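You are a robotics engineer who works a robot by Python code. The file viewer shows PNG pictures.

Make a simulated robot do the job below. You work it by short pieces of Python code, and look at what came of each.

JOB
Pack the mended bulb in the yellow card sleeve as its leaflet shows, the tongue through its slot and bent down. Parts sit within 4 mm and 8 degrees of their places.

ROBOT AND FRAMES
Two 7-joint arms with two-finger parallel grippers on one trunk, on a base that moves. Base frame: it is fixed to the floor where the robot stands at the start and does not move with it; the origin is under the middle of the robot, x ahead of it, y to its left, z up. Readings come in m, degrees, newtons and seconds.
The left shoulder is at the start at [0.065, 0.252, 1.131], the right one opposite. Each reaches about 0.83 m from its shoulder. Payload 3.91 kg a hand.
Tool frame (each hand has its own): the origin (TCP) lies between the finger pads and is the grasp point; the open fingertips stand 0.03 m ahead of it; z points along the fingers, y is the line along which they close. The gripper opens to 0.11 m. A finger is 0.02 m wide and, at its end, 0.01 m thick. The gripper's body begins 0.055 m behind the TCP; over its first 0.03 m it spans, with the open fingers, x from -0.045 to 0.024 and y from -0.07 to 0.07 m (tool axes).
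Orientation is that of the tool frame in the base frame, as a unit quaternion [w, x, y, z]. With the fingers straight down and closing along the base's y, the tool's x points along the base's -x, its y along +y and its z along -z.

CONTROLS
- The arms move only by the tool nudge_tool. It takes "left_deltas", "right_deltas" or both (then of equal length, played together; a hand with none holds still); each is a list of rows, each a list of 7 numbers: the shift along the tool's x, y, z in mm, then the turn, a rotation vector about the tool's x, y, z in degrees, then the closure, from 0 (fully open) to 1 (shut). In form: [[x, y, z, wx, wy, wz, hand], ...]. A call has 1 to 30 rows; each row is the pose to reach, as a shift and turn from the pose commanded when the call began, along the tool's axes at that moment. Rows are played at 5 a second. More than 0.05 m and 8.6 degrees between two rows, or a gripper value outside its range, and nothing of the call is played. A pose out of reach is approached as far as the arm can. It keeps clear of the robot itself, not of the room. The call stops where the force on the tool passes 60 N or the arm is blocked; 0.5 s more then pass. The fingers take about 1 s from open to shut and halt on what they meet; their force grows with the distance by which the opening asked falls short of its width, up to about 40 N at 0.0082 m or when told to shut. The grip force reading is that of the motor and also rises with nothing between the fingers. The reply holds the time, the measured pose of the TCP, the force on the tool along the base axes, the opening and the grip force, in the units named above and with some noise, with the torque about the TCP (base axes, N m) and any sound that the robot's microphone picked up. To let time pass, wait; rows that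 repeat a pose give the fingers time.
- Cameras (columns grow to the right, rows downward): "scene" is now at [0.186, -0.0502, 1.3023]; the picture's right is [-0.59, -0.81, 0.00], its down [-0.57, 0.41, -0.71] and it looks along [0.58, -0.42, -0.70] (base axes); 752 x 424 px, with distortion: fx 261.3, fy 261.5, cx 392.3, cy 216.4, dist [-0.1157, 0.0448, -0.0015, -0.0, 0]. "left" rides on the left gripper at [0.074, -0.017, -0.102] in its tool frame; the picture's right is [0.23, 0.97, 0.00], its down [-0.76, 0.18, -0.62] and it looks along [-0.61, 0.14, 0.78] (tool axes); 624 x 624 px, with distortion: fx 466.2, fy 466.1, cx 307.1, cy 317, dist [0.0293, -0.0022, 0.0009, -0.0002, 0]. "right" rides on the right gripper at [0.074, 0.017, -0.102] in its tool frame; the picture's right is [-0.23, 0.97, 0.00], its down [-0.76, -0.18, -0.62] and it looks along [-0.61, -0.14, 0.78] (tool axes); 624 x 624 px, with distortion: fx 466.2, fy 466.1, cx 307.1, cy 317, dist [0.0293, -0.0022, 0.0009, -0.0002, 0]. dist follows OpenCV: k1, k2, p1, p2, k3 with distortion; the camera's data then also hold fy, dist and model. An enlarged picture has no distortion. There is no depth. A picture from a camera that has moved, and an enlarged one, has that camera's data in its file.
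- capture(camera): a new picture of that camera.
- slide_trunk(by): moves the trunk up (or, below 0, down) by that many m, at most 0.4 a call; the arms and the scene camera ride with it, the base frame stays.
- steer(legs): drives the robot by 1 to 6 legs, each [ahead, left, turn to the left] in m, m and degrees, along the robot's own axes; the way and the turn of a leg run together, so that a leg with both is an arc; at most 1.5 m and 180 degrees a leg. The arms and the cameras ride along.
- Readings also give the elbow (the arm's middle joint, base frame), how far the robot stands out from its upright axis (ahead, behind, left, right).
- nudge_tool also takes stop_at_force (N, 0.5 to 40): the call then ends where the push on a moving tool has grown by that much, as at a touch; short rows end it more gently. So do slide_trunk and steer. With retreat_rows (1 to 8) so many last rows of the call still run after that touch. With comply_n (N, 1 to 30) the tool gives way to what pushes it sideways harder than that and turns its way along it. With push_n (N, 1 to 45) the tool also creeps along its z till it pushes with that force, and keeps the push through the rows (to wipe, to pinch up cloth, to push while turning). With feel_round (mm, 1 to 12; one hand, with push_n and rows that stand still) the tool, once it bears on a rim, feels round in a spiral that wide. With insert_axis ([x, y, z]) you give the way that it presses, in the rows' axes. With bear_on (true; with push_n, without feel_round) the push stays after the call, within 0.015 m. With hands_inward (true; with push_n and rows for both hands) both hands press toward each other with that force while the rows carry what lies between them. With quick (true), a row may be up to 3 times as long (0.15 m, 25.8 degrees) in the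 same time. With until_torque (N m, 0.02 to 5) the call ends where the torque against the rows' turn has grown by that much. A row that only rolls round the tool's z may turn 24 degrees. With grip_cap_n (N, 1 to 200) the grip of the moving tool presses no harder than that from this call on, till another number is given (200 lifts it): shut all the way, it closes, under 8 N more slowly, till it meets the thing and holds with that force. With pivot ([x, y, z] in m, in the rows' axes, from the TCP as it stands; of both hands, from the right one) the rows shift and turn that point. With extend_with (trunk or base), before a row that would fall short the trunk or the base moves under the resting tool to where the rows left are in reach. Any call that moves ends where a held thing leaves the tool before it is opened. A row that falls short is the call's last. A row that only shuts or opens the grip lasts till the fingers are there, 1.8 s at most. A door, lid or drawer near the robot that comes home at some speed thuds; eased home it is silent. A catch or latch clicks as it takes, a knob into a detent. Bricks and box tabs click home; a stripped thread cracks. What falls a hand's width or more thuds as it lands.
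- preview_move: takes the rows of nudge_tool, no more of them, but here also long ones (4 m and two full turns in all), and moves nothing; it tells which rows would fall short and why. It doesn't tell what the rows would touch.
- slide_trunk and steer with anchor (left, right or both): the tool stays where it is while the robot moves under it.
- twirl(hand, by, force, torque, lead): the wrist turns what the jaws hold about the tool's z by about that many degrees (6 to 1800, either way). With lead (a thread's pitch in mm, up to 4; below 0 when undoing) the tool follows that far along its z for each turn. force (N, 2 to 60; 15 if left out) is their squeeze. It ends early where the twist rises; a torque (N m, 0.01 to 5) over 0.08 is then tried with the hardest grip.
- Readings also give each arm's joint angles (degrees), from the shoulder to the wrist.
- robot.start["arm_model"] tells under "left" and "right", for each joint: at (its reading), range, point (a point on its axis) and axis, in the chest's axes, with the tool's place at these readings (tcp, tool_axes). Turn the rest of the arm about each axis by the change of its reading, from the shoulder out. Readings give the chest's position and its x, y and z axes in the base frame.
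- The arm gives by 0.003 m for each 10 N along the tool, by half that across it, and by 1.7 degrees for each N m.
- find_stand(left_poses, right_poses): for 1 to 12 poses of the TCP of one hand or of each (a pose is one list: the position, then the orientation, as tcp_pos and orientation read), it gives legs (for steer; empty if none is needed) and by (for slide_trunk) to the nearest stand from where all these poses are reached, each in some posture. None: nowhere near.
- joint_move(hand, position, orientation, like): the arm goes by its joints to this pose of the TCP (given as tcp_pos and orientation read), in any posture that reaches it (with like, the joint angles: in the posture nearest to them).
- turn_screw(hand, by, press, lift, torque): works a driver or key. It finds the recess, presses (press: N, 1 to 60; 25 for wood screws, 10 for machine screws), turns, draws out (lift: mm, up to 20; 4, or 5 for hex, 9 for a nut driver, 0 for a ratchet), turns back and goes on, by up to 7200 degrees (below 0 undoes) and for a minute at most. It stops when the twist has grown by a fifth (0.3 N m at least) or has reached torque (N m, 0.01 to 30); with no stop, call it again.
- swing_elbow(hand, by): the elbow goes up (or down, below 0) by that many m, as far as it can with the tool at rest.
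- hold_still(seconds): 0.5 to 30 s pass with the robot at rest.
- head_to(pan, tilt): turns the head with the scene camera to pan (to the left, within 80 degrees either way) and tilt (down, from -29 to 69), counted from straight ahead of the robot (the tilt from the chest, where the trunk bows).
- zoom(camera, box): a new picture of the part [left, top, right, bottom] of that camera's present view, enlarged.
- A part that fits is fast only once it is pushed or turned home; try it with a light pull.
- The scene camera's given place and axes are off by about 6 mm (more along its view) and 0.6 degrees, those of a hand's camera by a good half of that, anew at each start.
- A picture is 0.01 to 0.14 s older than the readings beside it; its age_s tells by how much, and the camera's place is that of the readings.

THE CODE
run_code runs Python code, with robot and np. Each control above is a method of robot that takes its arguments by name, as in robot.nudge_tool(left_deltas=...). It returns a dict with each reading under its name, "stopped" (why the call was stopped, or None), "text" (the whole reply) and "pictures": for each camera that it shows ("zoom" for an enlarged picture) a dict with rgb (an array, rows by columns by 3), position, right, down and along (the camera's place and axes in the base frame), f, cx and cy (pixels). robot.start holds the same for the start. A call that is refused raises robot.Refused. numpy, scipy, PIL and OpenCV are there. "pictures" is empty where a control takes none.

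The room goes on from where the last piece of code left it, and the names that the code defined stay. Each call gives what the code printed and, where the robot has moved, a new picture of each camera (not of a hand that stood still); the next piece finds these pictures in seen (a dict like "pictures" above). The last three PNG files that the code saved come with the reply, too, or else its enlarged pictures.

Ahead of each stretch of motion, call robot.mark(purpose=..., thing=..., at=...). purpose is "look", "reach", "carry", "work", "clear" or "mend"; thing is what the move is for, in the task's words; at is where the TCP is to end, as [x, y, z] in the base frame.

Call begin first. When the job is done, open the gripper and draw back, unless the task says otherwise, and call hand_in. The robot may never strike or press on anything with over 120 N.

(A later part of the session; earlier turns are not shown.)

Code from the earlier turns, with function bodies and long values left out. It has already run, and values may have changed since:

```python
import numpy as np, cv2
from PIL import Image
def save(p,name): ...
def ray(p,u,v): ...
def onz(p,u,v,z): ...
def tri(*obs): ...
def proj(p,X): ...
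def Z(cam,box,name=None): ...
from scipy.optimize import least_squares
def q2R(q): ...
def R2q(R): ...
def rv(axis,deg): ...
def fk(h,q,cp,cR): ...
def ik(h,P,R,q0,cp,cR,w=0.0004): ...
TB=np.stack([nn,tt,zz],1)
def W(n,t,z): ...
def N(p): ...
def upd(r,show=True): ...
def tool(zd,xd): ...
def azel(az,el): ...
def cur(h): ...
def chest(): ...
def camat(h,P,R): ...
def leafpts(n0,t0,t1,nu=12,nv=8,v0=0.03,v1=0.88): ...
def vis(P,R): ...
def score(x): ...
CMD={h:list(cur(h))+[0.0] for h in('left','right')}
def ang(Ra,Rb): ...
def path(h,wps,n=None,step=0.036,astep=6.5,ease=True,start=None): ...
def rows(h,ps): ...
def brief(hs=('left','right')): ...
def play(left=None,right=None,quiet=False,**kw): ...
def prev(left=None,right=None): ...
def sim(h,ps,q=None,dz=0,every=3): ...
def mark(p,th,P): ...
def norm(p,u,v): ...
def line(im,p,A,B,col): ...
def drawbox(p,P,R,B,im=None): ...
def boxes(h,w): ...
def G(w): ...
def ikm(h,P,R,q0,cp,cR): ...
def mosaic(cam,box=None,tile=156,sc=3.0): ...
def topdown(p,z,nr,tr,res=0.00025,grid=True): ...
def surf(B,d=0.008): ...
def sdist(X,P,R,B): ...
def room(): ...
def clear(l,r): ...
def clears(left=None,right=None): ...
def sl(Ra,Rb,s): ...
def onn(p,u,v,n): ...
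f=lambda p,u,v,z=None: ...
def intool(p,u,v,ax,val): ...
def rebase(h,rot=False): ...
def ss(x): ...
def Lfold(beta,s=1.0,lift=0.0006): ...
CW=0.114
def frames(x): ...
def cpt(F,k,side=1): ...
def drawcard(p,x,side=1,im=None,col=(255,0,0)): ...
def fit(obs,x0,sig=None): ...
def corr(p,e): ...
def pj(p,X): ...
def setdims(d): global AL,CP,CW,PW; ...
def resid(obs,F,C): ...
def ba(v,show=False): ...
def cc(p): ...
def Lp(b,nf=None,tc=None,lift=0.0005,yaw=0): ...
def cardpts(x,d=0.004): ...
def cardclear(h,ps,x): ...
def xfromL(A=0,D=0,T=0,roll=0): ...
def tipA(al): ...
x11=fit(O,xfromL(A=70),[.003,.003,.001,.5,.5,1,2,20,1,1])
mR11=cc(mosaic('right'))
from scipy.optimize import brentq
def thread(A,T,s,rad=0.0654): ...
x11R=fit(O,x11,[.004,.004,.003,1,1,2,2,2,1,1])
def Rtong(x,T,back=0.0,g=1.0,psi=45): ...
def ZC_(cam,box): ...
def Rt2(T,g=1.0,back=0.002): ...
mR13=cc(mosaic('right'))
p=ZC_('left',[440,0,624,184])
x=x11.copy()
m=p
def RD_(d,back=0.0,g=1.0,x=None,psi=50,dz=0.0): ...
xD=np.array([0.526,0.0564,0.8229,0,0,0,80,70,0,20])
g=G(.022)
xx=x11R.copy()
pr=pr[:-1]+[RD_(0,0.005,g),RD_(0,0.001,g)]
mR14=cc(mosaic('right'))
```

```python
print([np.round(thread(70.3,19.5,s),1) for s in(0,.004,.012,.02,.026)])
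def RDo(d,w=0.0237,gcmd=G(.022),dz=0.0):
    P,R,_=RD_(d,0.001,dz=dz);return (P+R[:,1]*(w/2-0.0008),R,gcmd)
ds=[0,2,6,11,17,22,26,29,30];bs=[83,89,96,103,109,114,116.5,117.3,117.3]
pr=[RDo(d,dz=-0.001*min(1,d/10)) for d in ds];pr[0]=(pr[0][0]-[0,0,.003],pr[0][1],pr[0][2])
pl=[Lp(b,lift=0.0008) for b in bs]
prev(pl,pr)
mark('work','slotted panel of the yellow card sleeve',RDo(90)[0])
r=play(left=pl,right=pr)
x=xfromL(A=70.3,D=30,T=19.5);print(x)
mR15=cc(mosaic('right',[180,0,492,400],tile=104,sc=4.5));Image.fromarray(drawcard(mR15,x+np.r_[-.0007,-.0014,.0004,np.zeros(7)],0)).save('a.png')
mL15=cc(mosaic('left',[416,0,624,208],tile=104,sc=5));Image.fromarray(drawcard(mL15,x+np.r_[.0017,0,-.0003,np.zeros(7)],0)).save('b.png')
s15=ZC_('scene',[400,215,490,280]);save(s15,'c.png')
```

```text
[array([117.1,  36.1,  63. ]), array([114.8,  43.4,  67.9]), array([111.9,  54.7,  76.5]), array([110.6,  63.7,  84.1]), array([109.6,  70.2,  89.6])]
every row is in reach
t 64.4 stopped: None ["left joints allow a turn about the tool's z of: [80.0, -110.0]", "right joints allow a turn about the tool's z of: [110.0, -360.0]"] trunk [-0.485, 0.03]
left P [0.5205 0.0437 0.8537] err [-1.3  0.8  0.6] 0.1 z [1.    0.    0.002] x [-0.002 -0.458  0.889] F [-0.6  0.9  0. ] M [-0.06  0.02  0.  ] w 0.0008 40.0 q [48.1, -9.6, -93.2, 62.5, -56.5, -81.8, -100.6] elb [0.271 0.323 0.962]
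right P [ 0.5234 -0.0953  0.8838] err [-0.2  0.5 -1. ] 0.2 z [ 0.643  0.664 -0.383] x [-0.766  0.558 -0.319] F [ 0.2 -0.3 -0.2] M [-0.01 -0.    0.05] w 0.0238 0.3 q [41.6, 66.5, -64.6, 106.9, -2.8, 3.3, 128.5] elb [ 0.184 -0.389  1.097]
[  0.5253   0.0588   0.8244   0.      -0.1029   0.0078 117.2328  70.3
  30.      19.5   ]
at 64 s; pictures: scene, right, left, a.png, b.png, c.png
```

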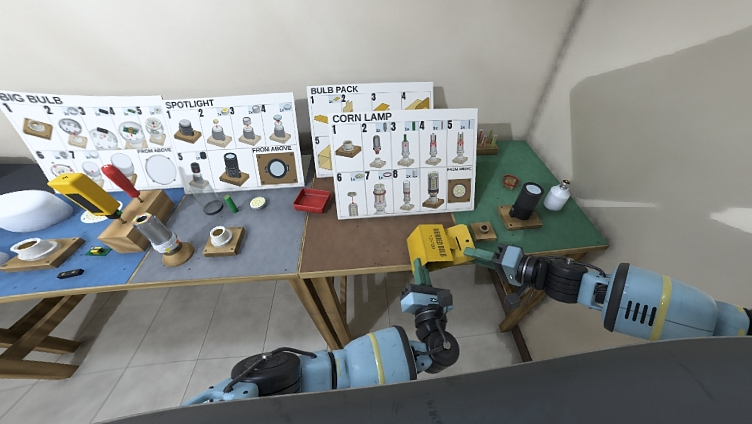

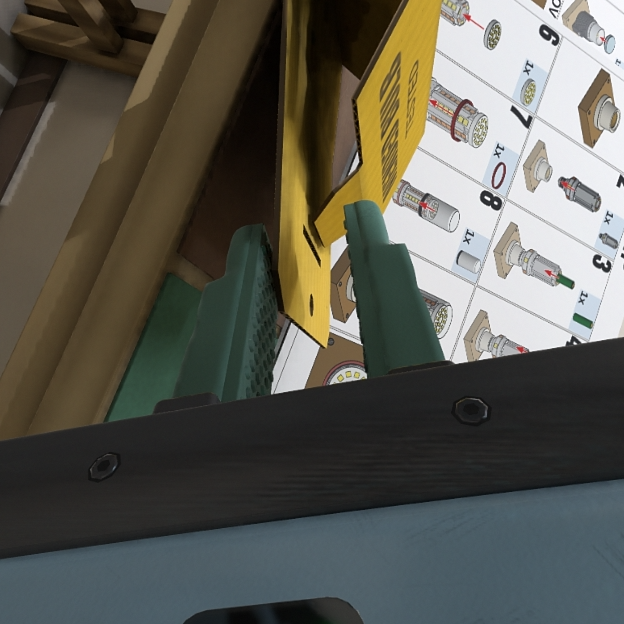

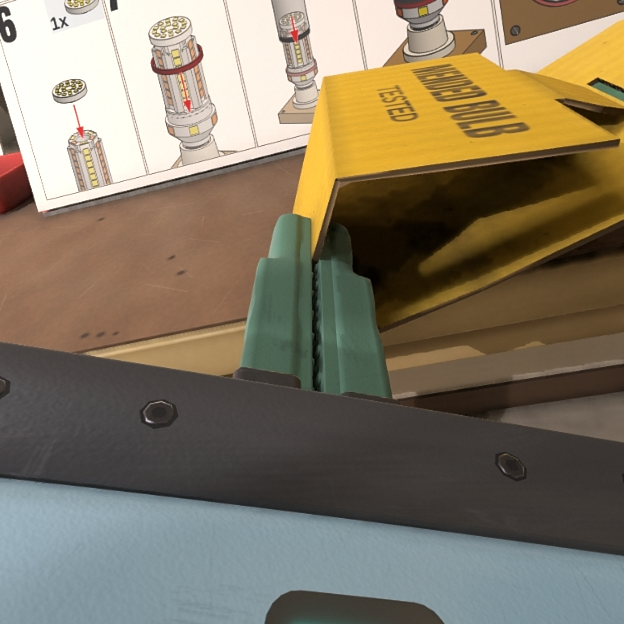

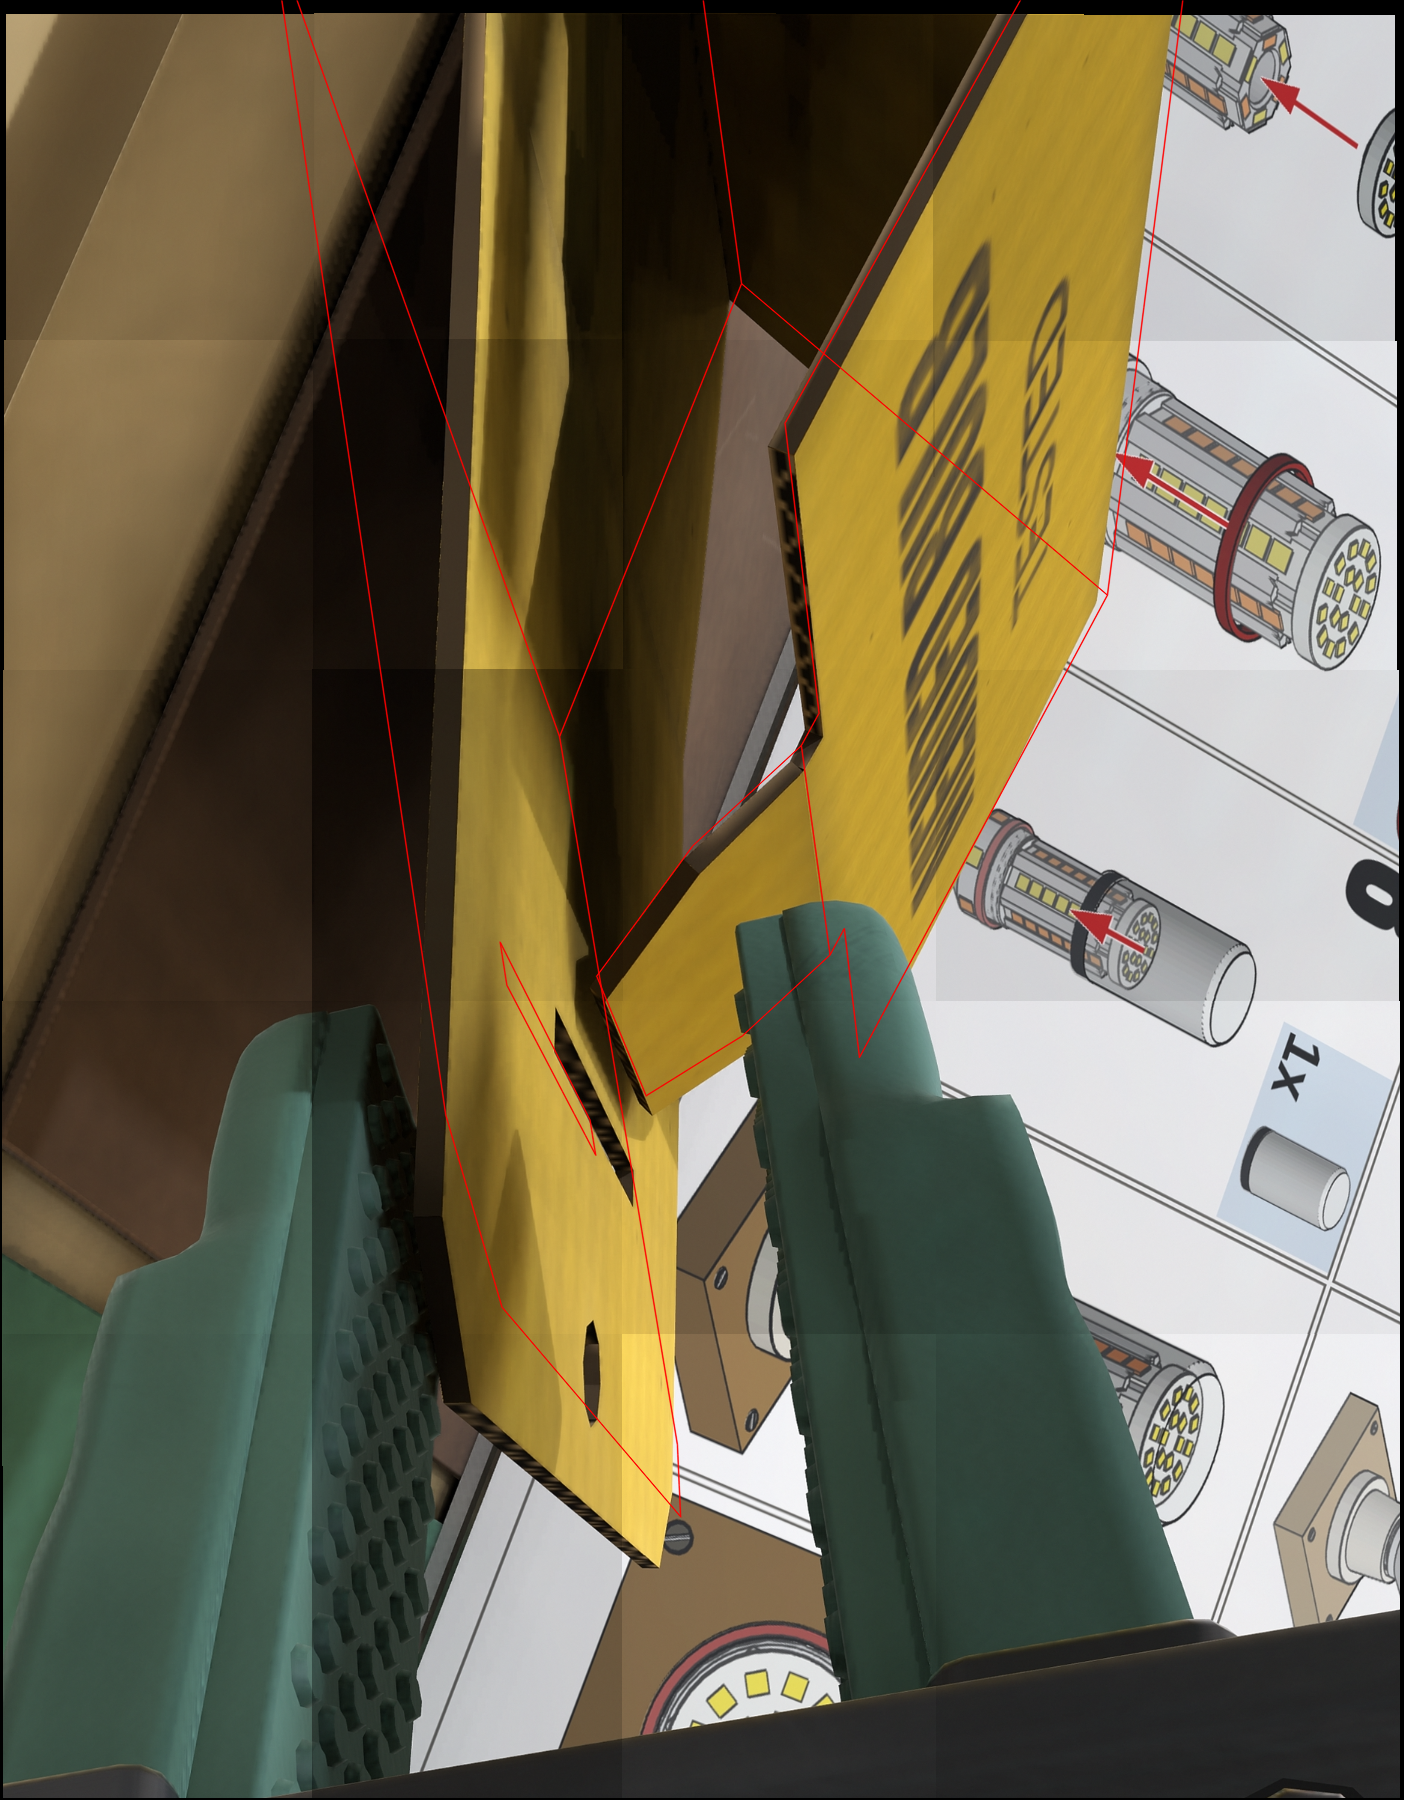

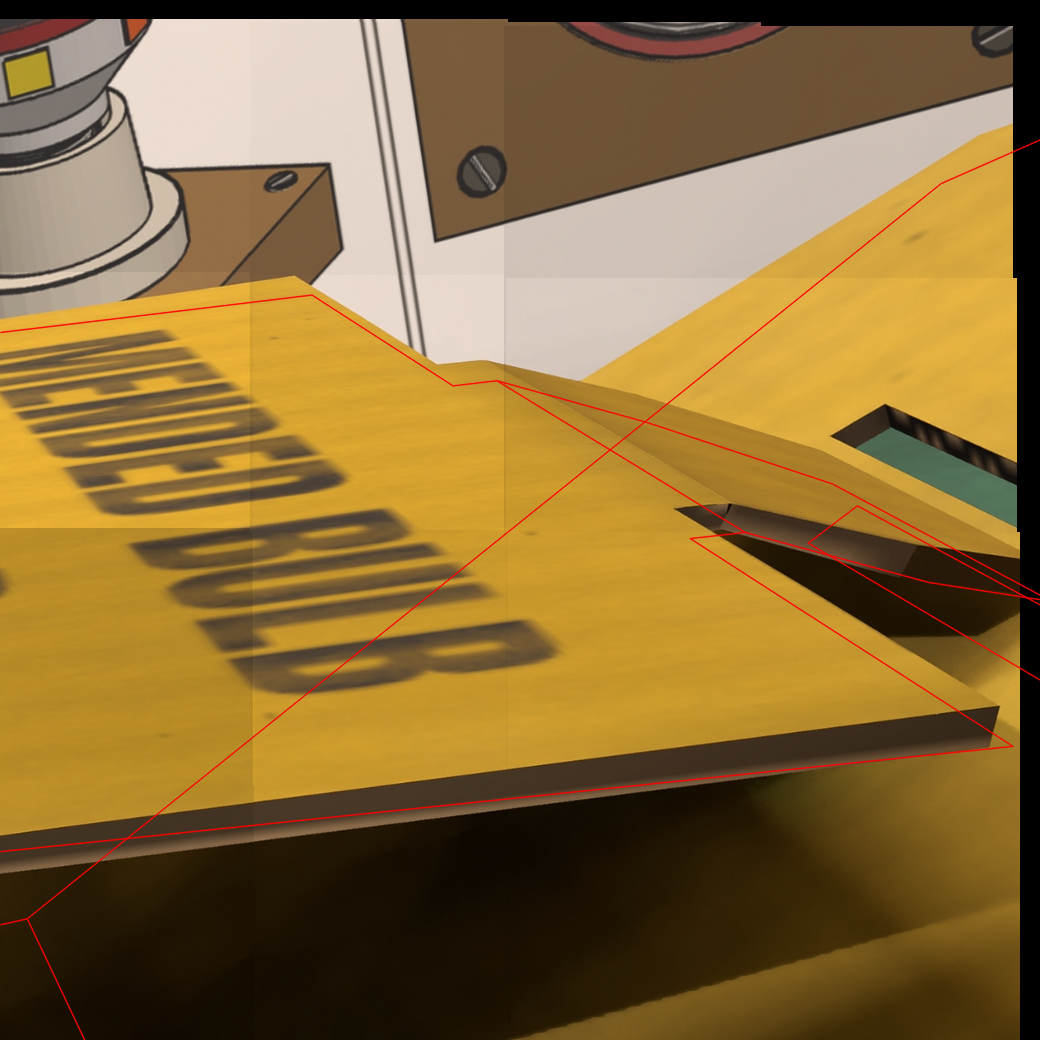

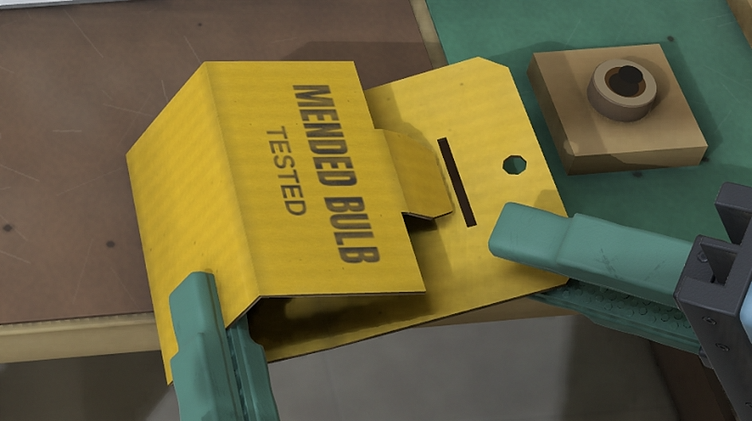

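```python
pr=[RDo(30,0.016,G(.018),-0.0005),RDo(30,0.007,G(.012),-0.0005),RDo(30,0.0016,G(.012),-0.0003),RDo(30,0.0016,1.0,-0.0003)]
mark('work','slotted panel of the yellow card sleeve',RD_(90)[0])
r=play(right=pr);brief(['left'])
def look3(x,side=0,dR=(0,0,0),dL=(0,0,0)):
    a=cc(mosaic('right',[180,0,492,400],tile=104,sc=4));Image.fromarray(drawcard(a,x+np.r_[dR,np.zeros(7)],side)).save('a.png')
    b=cc(mosaic('left',[416,0,624,260],tile=104,sc=5));Image.fromarray(drawcard(b,x+np.r_[dL,np.zeros(7)],side)).save('b.png')
    c=ZC_('scene',[400,212,490,272]);save(c,'c.png');return a,b,c
mR16,mL16,s16=look3(xfromL(A=70.3,D=30,T=19.5),0,(-.0007,-.0024,.0004),(.0017,0,-.0003))
```

```text
t 66.1 stopped: None ["right joints allow a turn about the tool's z of: [110.0, -360.0]"] trunk [-0.485, 0.03]
right P [ 0.5243 -0.0989  0.8774] err [0.8 2.4 1.4] 0.5 z [ 0.639  0.669 -0.38 ] x [-0.769  0.555 -0.317] F [-0.4  2.7  0.7] M [ 0.24 -0.01  0.  ] w 0.002 8.7 q [39.8, 66.0, -63.2, 105.5, -2.8, 5.0, 127.7] elb [ 0.182 -0.388  1.096]
left P [0.5195 0.042  0.853 ] err [-2.3 -0.9 -0.1] 0.4 z [ 1.    -0.005  0.001] x [-0.003 -0.455  0.89 ] F [ 0.3 -2.3 -0.2] M [-0.13  0.07  0.03] w 0.0008 40.2 q [48.1, -9.7, -93.2, 62.5, -56.5, -81.7, -100.5] elb [0.268 0.324 0.965]
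at 66 s; pictures: scene, right, a.png, b.png, c.png
```

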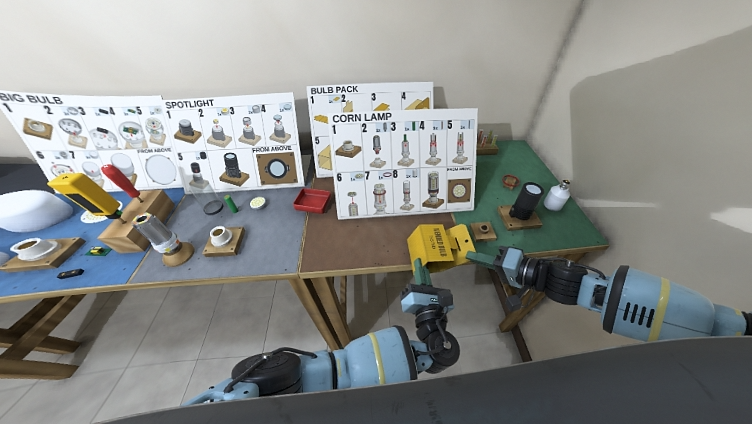

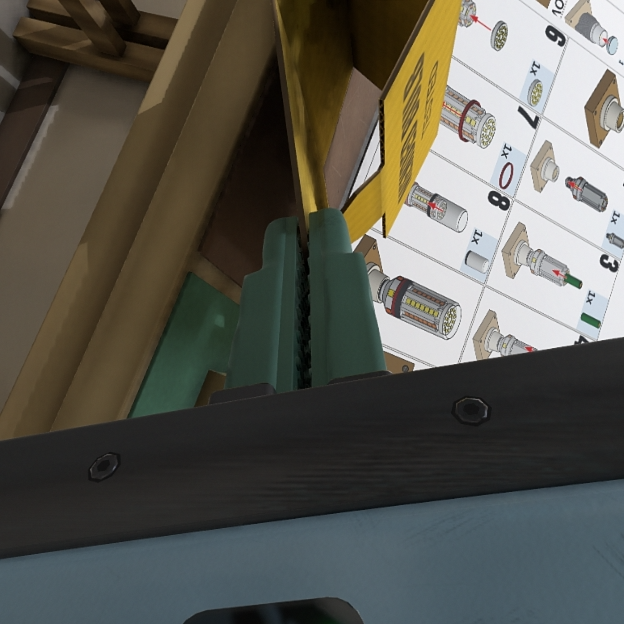

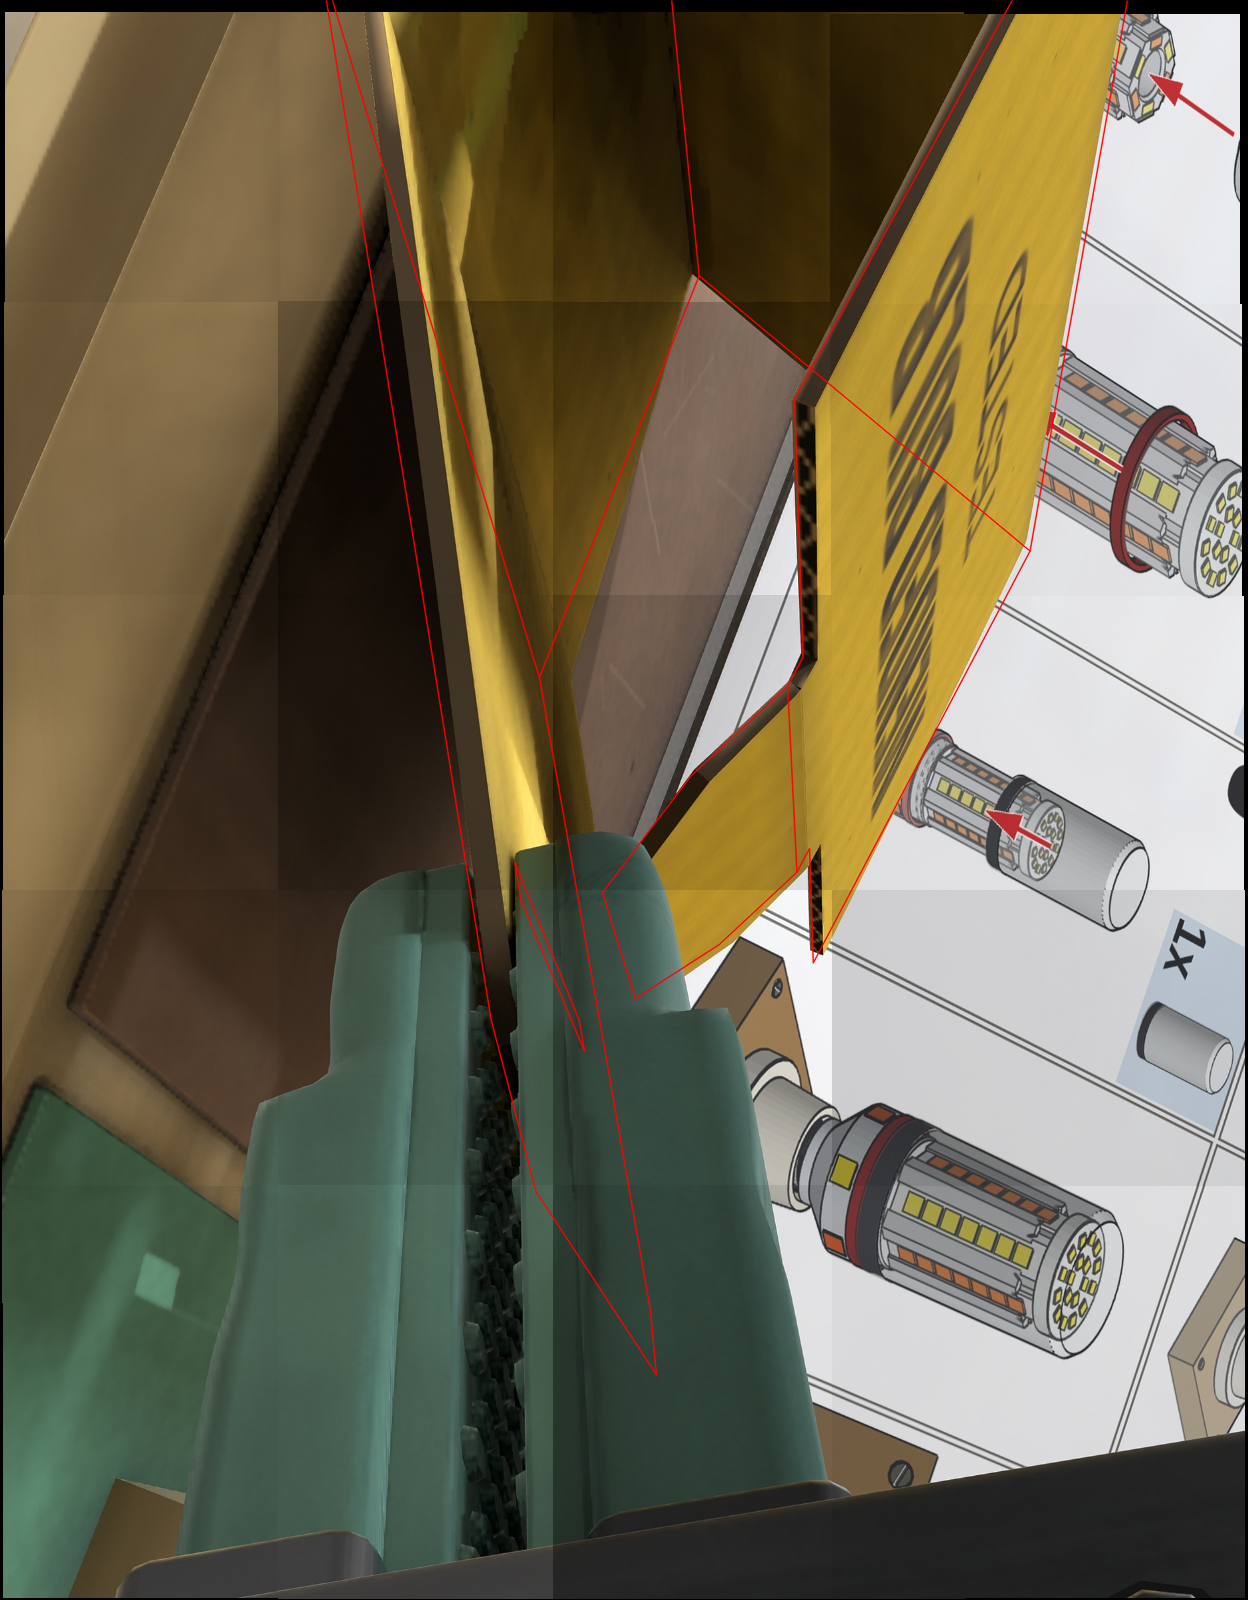

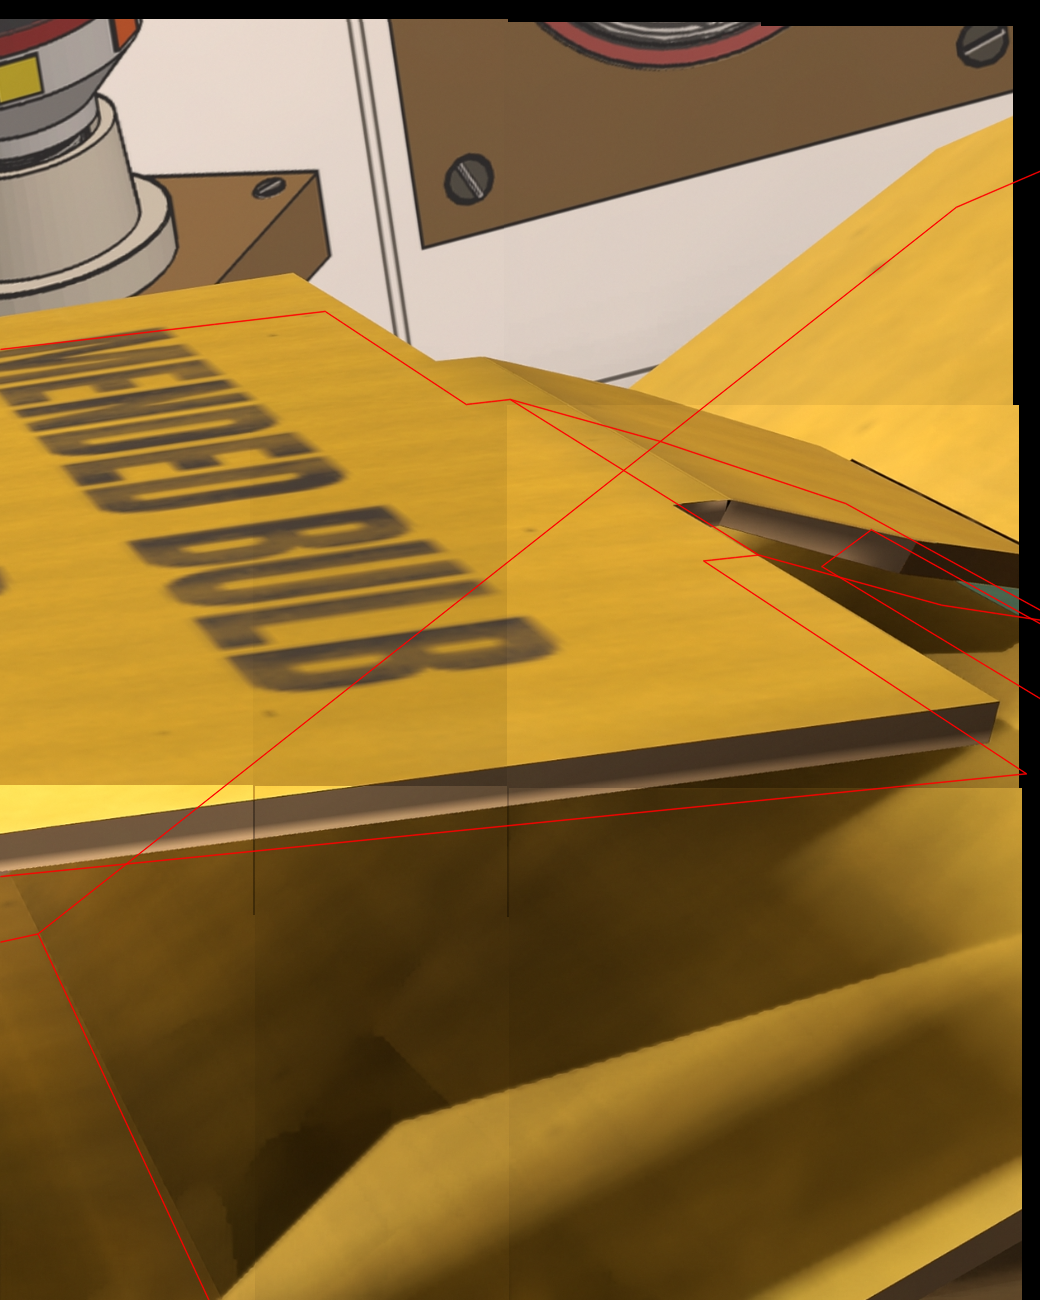

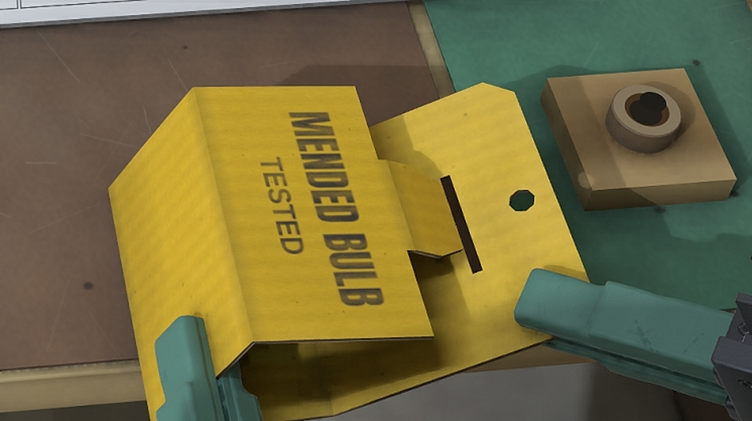

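```python
def fit2(obs,x0,sig=None,show=True):
    x0=np.array(x0,float);sig=np.array([.003]*3+[10,1,1]+[10]*4 if sig is None else sig,float)
    cams=list({id(o[0]):o[0] for o in obs}.values())
    def f(v):
        F=frames(v[:10]*sig+x0);C={id(c):corr(c,v[10+6*i:16+6*i]*[1.5,1.5,1.5,.2,.2,.2]) for i,c in enumerate(cams)};o=[]
        for ob in obs:
            p,k,uv=ob[:3];s=ob[3] if len(ob)>3 else 1;p=C[id(p)];w=1 if p['cam']=='scene' else .5
            if isinstance(k,str): o+=list(w*(pj(p,cpt(F,k,s))-uv))
            else:
                a,b=pj(p,cpt(F,k[0],s)),pj(p,cpt(F,k[1],s));d=(b-a)/np.linalg.norm(b-a);o.append(w*(d[0]*(uv[1]-a[1])-d[1]*(uv[0]-a[0])))
        return np.r_[o,v]
    s=least_squares(f,np.zeros(10+6*len(cams)));x=s.x[:10]*sig+x0
    if show: print('fit',np.round(x[:3],4),np.round(x[3:],1),'res',np.round(s.fun[:-len(s.x)],1))
    return x
def tipD(x,s=0.0):
    F=frames(x);X=F['T'][0]+F['T'][1]@[CW/2,0.024-s,0];Y=F['D'][1].T@(X-F['D'][0]);return np.round([-Y[1]*1000-65.4,Y[2]*1000,x[6]+x[7]+x[8]+x[9]-180],1)
m=mL16
O=[(m,'ab',(293,273),-1),(m,'af',(1000,701),-1),(m,'af',(989,741),1),(m,'trf',(672,505),-1),(m,'trb',(435,361),-1),(m,'tcb',(487,356),-1),(m,'tcf',(729,500),-1),(m,'tb',(821,446),-1),(m,'tf2',(916,542),-1),(m,'br',(937,149)),(m,'s3',(852,459)),(m,('s3','s1'),(1018,541)),(m,('c3b','br'),(632,386)),(m,('c3f','fr'),(1021,1209)),(m,('c3f','fr'),(868,1298))]
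m=s16
O+=[(m,'ab',(356,86.5),-1),(m,'af',(433.5,336),-1),(m,'c1b',(193,87),-1),(m,'c2b',(108,190),-1),(m,'tf',(463,249),-1),(m,'trf',(408,250),-1),(m,'br',(483,82.5)),(m,'br2',(514.5,92)),(m,'s4',(441,178)),(m,'s3',(450,175.5)),(m,'s2',(472.5,273)),(m,'s1',(482.5,270)),(m,'hole',(522,200.5))]
m=mR16
O+=[(m,'af',(816,407),-1),(m,'af',(793,400),1),(m,'trf',(818,660),-1),(m,'tf2',(708,780),-1),(m,'ab',(823,955),-1),(m,'c2b',(692,274)),(m,'c3b',(570,682)),(m,('c3f','fr'),(384,12)),(m,('c3f','fr'),(508,935))]
x16=fit2(O,xfromL(A=70.3,D=27,T=19.5,roll=-2));print(tipD(x16))
```

```text
fit [0.5257 0.0559 0.8226] [ -4.8   0.1   0.3 121.   69.7  23.7  19.4] res [-0.2  0.7 -1.1  1.2 -0.2 -1.4  0.5  0.4 -0.3 -0.2 -2.5 -0.8  1.8 -0.8
  0.4  0.7  1.1  0.4 -0.1 -0.1  0.8  0.3 -0.1 -0.1  0.2  0.1 -0.7 -0.
  0.5  0.6  0.3  0.2 -0.2 -1.1  0.9 -0.3 -0.9  1.  -0.  -0.2  0.5  0.1
 -0.5  0.5 -0.1 -0.5  0.3  0.1  0.2 -0.4 -0.2  0.1 -0.8  0.1  0.7  0.2
  0.1 -0.9  0.2  0.6 -0.1  0.5 -0.4  1.4  0.8 -2.2 -0.6  0.2]
[-2.   6.5 53.8]
at 66 s; pictures: none, as the robot has not moved
```

```python
T3=-0.0080;R0D=0.1024;NR=0.5237
def RD2(d,dz=0.0,dt=0.0,g=1.0):
    a=np.radians(d);return (W(NR,T3+dt-R0D*np.cos(a),0.823+dz+R0D*np.sin(a)),RD_(d)[1],g)
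print(N(CMD['right'][0]),N(RD2(30)[0]),N(RD2(33.5)[0]),tipD([0,0,0,0,0,0,117.3,69.9,33.5,19.4]))
pr=path('right',[RD2(33.5)],n=3)
r=play(right=pr);brief(['left'])
def look2():
    b=cc(mosaic('left',[416,0,624,260],tile=104,sc=5));save(b,'b.png')
    c=ZC_('scene',[400,212,490,272]);save(c,'c.png')
    a=cc(mosaic('right',[230,0,470,260],tile=104,sc=4));save(a,'a.png');return a,b,c
mR17,mL17,s17=look2()
```

```text
[ 0.5236 -0.1012  0.876 ] [ 0.5237 -0.0967  0.8742] [ 0.5237 -0.0934  0.8795] [ 0.3  3.  60.1]
t 67.0 stopped: None ["right joints allow a turn about the tool's z of: [210.0, -360.0]"] trunk [-0.485, 0.03]
right P [ 0.5242 -0.0946  0.8795] err [ 0.5 -1.3 -0. ] 0.4 z [ 0.639  0.644 -0.421] x [-0.77   0.533 -0.351] F [0.7 0.7 1.4] M [ 0.18 -0.09 -0.02] w 0.0018 7.7 q [45.8, 66.8, -69.7, 107.7, -3.5, 0.3, 128.2] elb [ 0.194 -0.392  1.105]
left P [0.5203 0.0434 0.8542] err [-1.5  0.5  1.1] 0.1 z [1.    0.    0.002] x [-0.002 -0.458  0.889] F [-0.9 -0.2  0.1] M [-0.07  0.04  0.  ] w 0.0008 39.7 q [48.1, -9.6, -93.2, 62.4, -56.5, -81.8, -100.6] elb [0.268 0.326 0.964]
at 67 s; pictures: scene, right, b.png, c.png, a.png
```

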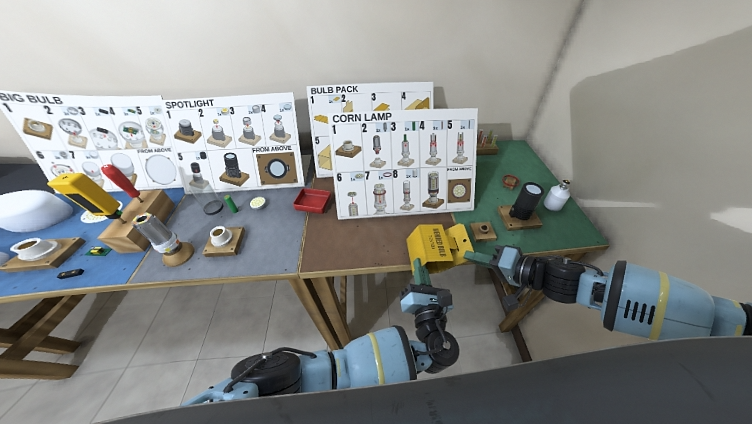

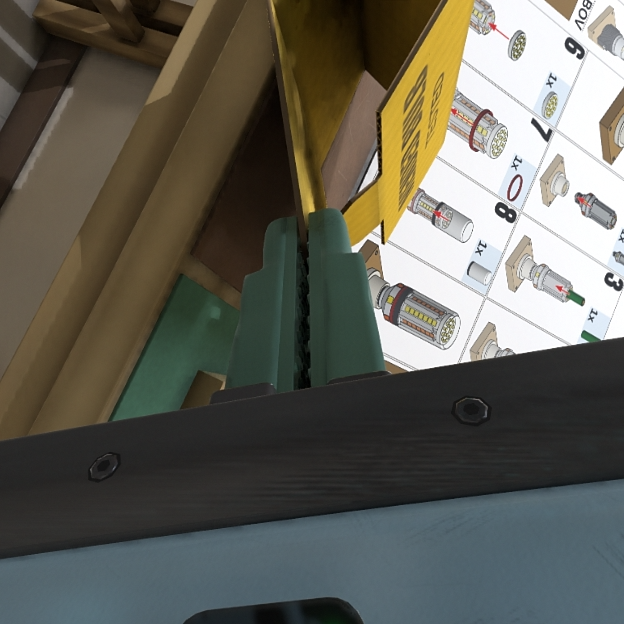

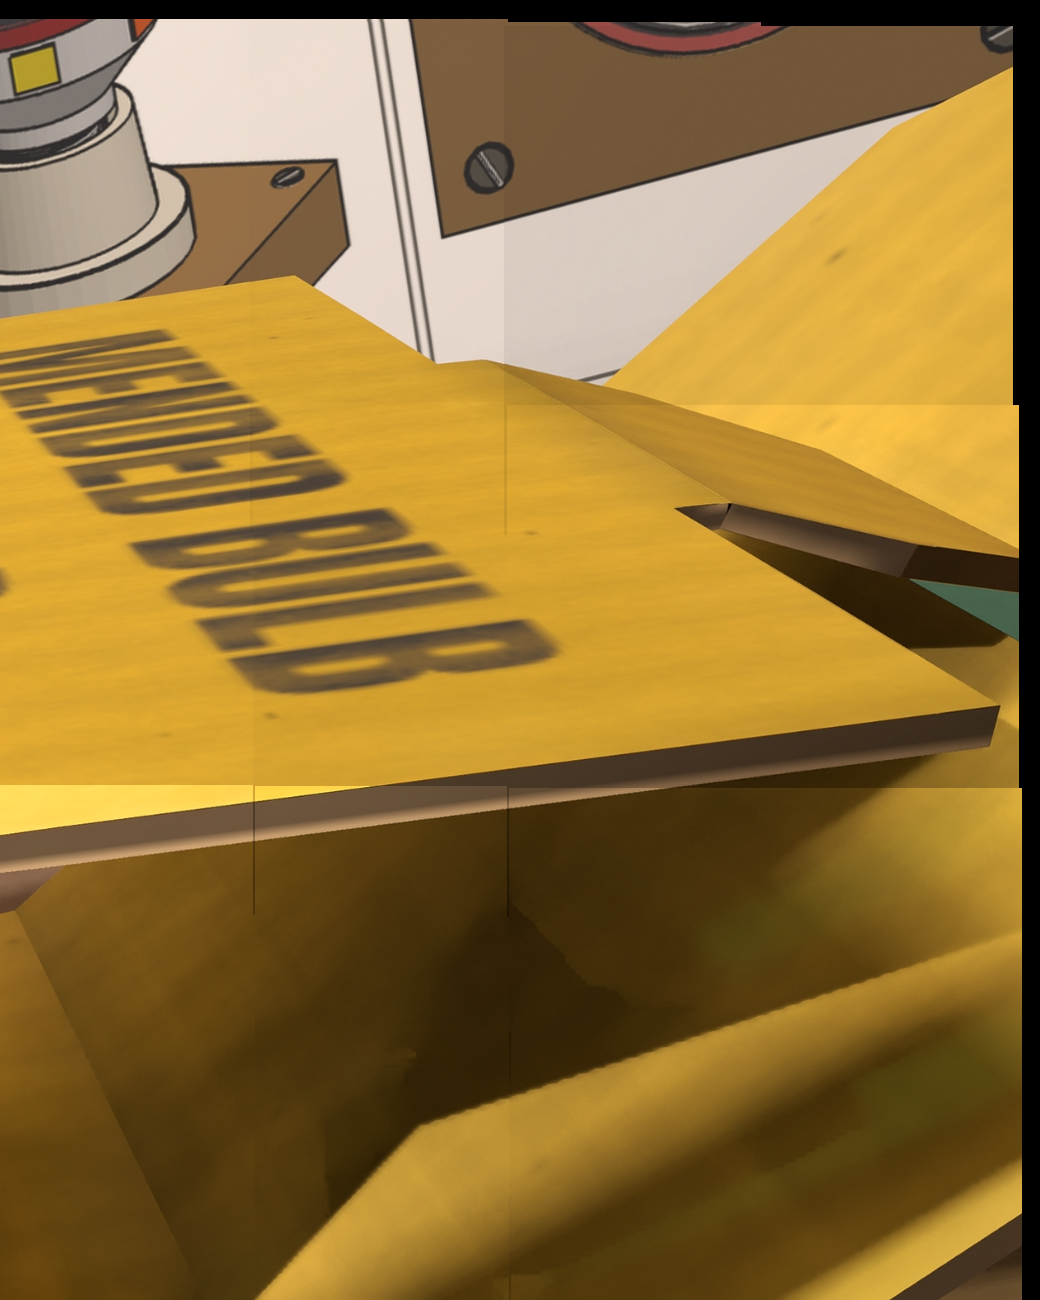

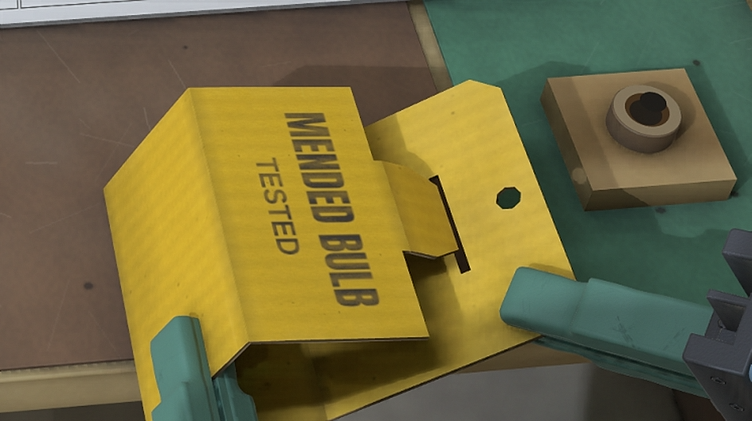

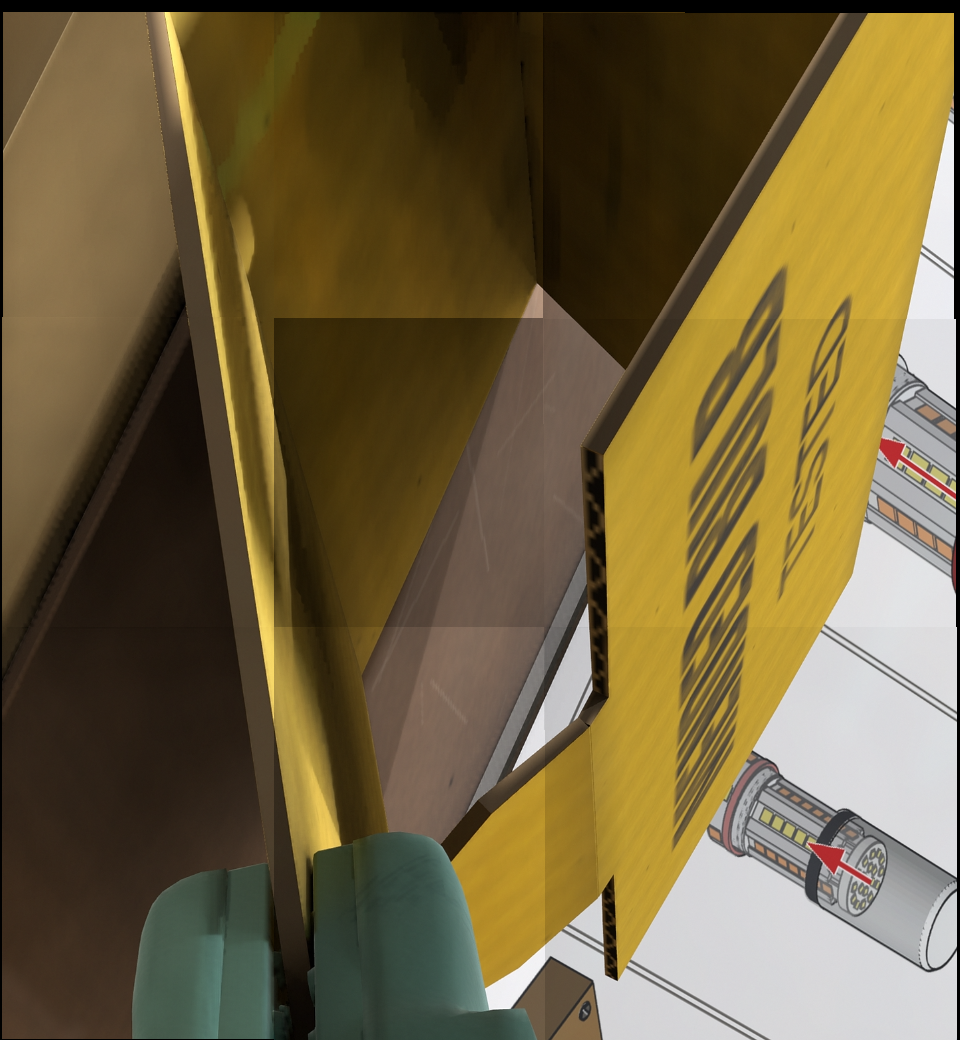

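```python
m=mL17
O=[(m,'ab',(295,275),-1),(m,'af',(1001,705),-1),(m,'af',(990,746),1),(m,'trf',(673,508),-1),(m,'trb',(436,364),-1),(m,'tb',(822,450),-1),(m,('tb','tf'),(1018,550),-1),(m,'tf2',(917,545),-1),(m,'br',(894,127)),(m,('s4','s2'),(912,579)),(m,('s4','s2'),(1018,639)),(m,('c3b','br'),(608,383)),(m,('c3f','fr'),(1021,1213)),(m,('c3f','fr'),(892,1298))]
m=s17
O+=[(m,'ab',(351,87),-1),(m,'af',(429,336),-1),(m,'c1b',(189,88),-1),(m,'c2b',(104,190),-1),(m,'tf',(458.5,249.5),-1),(m,'tb',(437,187),-1),(m,'trf',(403,250.5),-1),(m,'br',(470,80)),(m,'br2',(500.5,88)),(m,'s4',(428.5,177.5)),(m,'s3',(437.5,175)),(m,'s2',(461,273)),(m,'s1',(471,270)),(m,'hole',(508.5,198))]
m=mR17
O+=[(m,'af',(604,455),-1),(m,'af',(581,446),1),(m,'trf',(609,699),-1),(m,'tf2',(492,812),-1),(m,'ab',(618,981),-1),(m,'c2b',(537,283)),(m,'c3b',(362,680)),(m,('c3f','fr'),(166,12)),(m,('c3f','fr'),(308,935))]
x17=fit2(O,xfromL(A=70,D=33,T=19.5));print(tipD(x17))
for b,d in[(117.3,33.5),(116.5,36),(116,38),(115,41),(114.2,44),(112.8,50),(111.8,56),(111,62),(110.4,66),(110,69)]:
    print(b,d,end=' ')
    x=[0,0,0,0,0,0,b+x17[6]-117.3,x17[7],d+x17[8]-33.5,x17[9]]
    s=brentq(lambda s:tipD(x,s)[1]+1e-3,-.02,.04);print(round(s*1000,1),tipD(x,s))
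```

```text
fit [0.5261 0.0582 0.8218] [ -1.1   0.1   0.4 117.8  69.5  31.8  19.6] res [-0.5  0.4 -1.   1.1 -0.2 -1.9  0.6  0.2 -0.2 -0.7  0.4  0.7  0.2  1.2
  0.9 -0.2  0.3  0.   0.3  0.8 -0.3  0.  -0.3  0.3  0.3  1.   0.2 -0.1
 -0.8 -0.9  0.3 -0.1  0.1 -1.3 -0.6  1.  -0.3 -0.5  0.4  0.2  0.5  1.1
  0.6 -0.3  0.   0.1 -0.4 -0.8 -0.2 -0.  -0.6  0.2  1.1  0.7  0.4 -1.5
 -0.3  0.4  0.1  0.1 -0.7  1.3  0.5 -1.6 -0.3 -0.3]
[ 0.3  4.4 58.7]
117.3 33.5 -5.2 [ 2.9 -0.  58.7]
116.5 36 -3.7 [ 2.7 -0.  60.4]
116 38 -2.2 [ 2.3 -0.  61.9]
115 41 -0.5 [ 2.2 -0.  63.9]
114.2 44 1.6 [ 1.9 -0.  66.1]
112.8 50 6.1 [ 1.4 -0.  70.7]
111.8 56 11.4 [ 0.7 -0.  75.7]
111 62 17.1 [ 0.4 -0.  80.9]
110.4 66 20.7 [ 0.5 -0.  84.3]
110 69 23.5 [ 0.7 -0.  86.9]
at 67 s; pictures: none, as the robot has not moved
```

```python
def hands(s):
    b,d,th=thread(69.5,19.6,s);return b-0.5,d+1.7
seq=[(117.4,35),(117.5,36.4)]+[hands(s) for s in(0.0003,0.0012,0.0025,0.004,0.006,0.008,0.010)]
print(np.round(seq,1))
pl=[Lp(b,lift=0.0008) for b,d in seq];pr=[RD2(d,dz=0.0003) for b,d in seq]
r=play(left=pl,right=pr)
mR18,mL18,s18=look2()
```

```text
[[117.4  35. ]
 [117.5  36.4]
 [117.7  36.7]
 [117.1  38.5]
 [116.3  41. ]
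 [115.5  43.6]
 [114.5  46.9]
 [113.7  49.9]
 [113.   52.7]]
t 69.4 stopped: None ["left joints allow a turn about the tool's z of: [90.0, -130.0]", "right joints allow a turn about the tool's z of: [160.0, -330.0]"] trunk [-0.485, 0.03]
left P [0.5216 0.0461 0.8547] err [-0.2  1.   0.5] 0.5 z [ 1.    -0.003  0.007] x [-0.007 -0.396  0.918] F [-0.9  0.5 -1. ] M [-0.02  0.03 -0.06] w 0.0008 40.0 q [48.6, -9.0, -93.9, 63.3, -55.9, -82.2, -96.5] elb [0.271 0.329 0.964]
right P [ 0.5241 -0.0693  0.903 ] err [ 0.4  0.8 -1.8] 0.3 z [ 0.641  0.465 -0.611] x [-0.768  0.393 -0.507] F [ 0.  -0.6  0.7] M [ 0.14 -0.03  0.  ] w 0.0018 8.3 q [80.6, 65.9, -103.5, 119.1, 9.6, -25.1, 116.4] elb [ 0.247 -0.384  1.16 ]
at 69 s; pictures: scene, right, left, b.png, c.png, a.png
```

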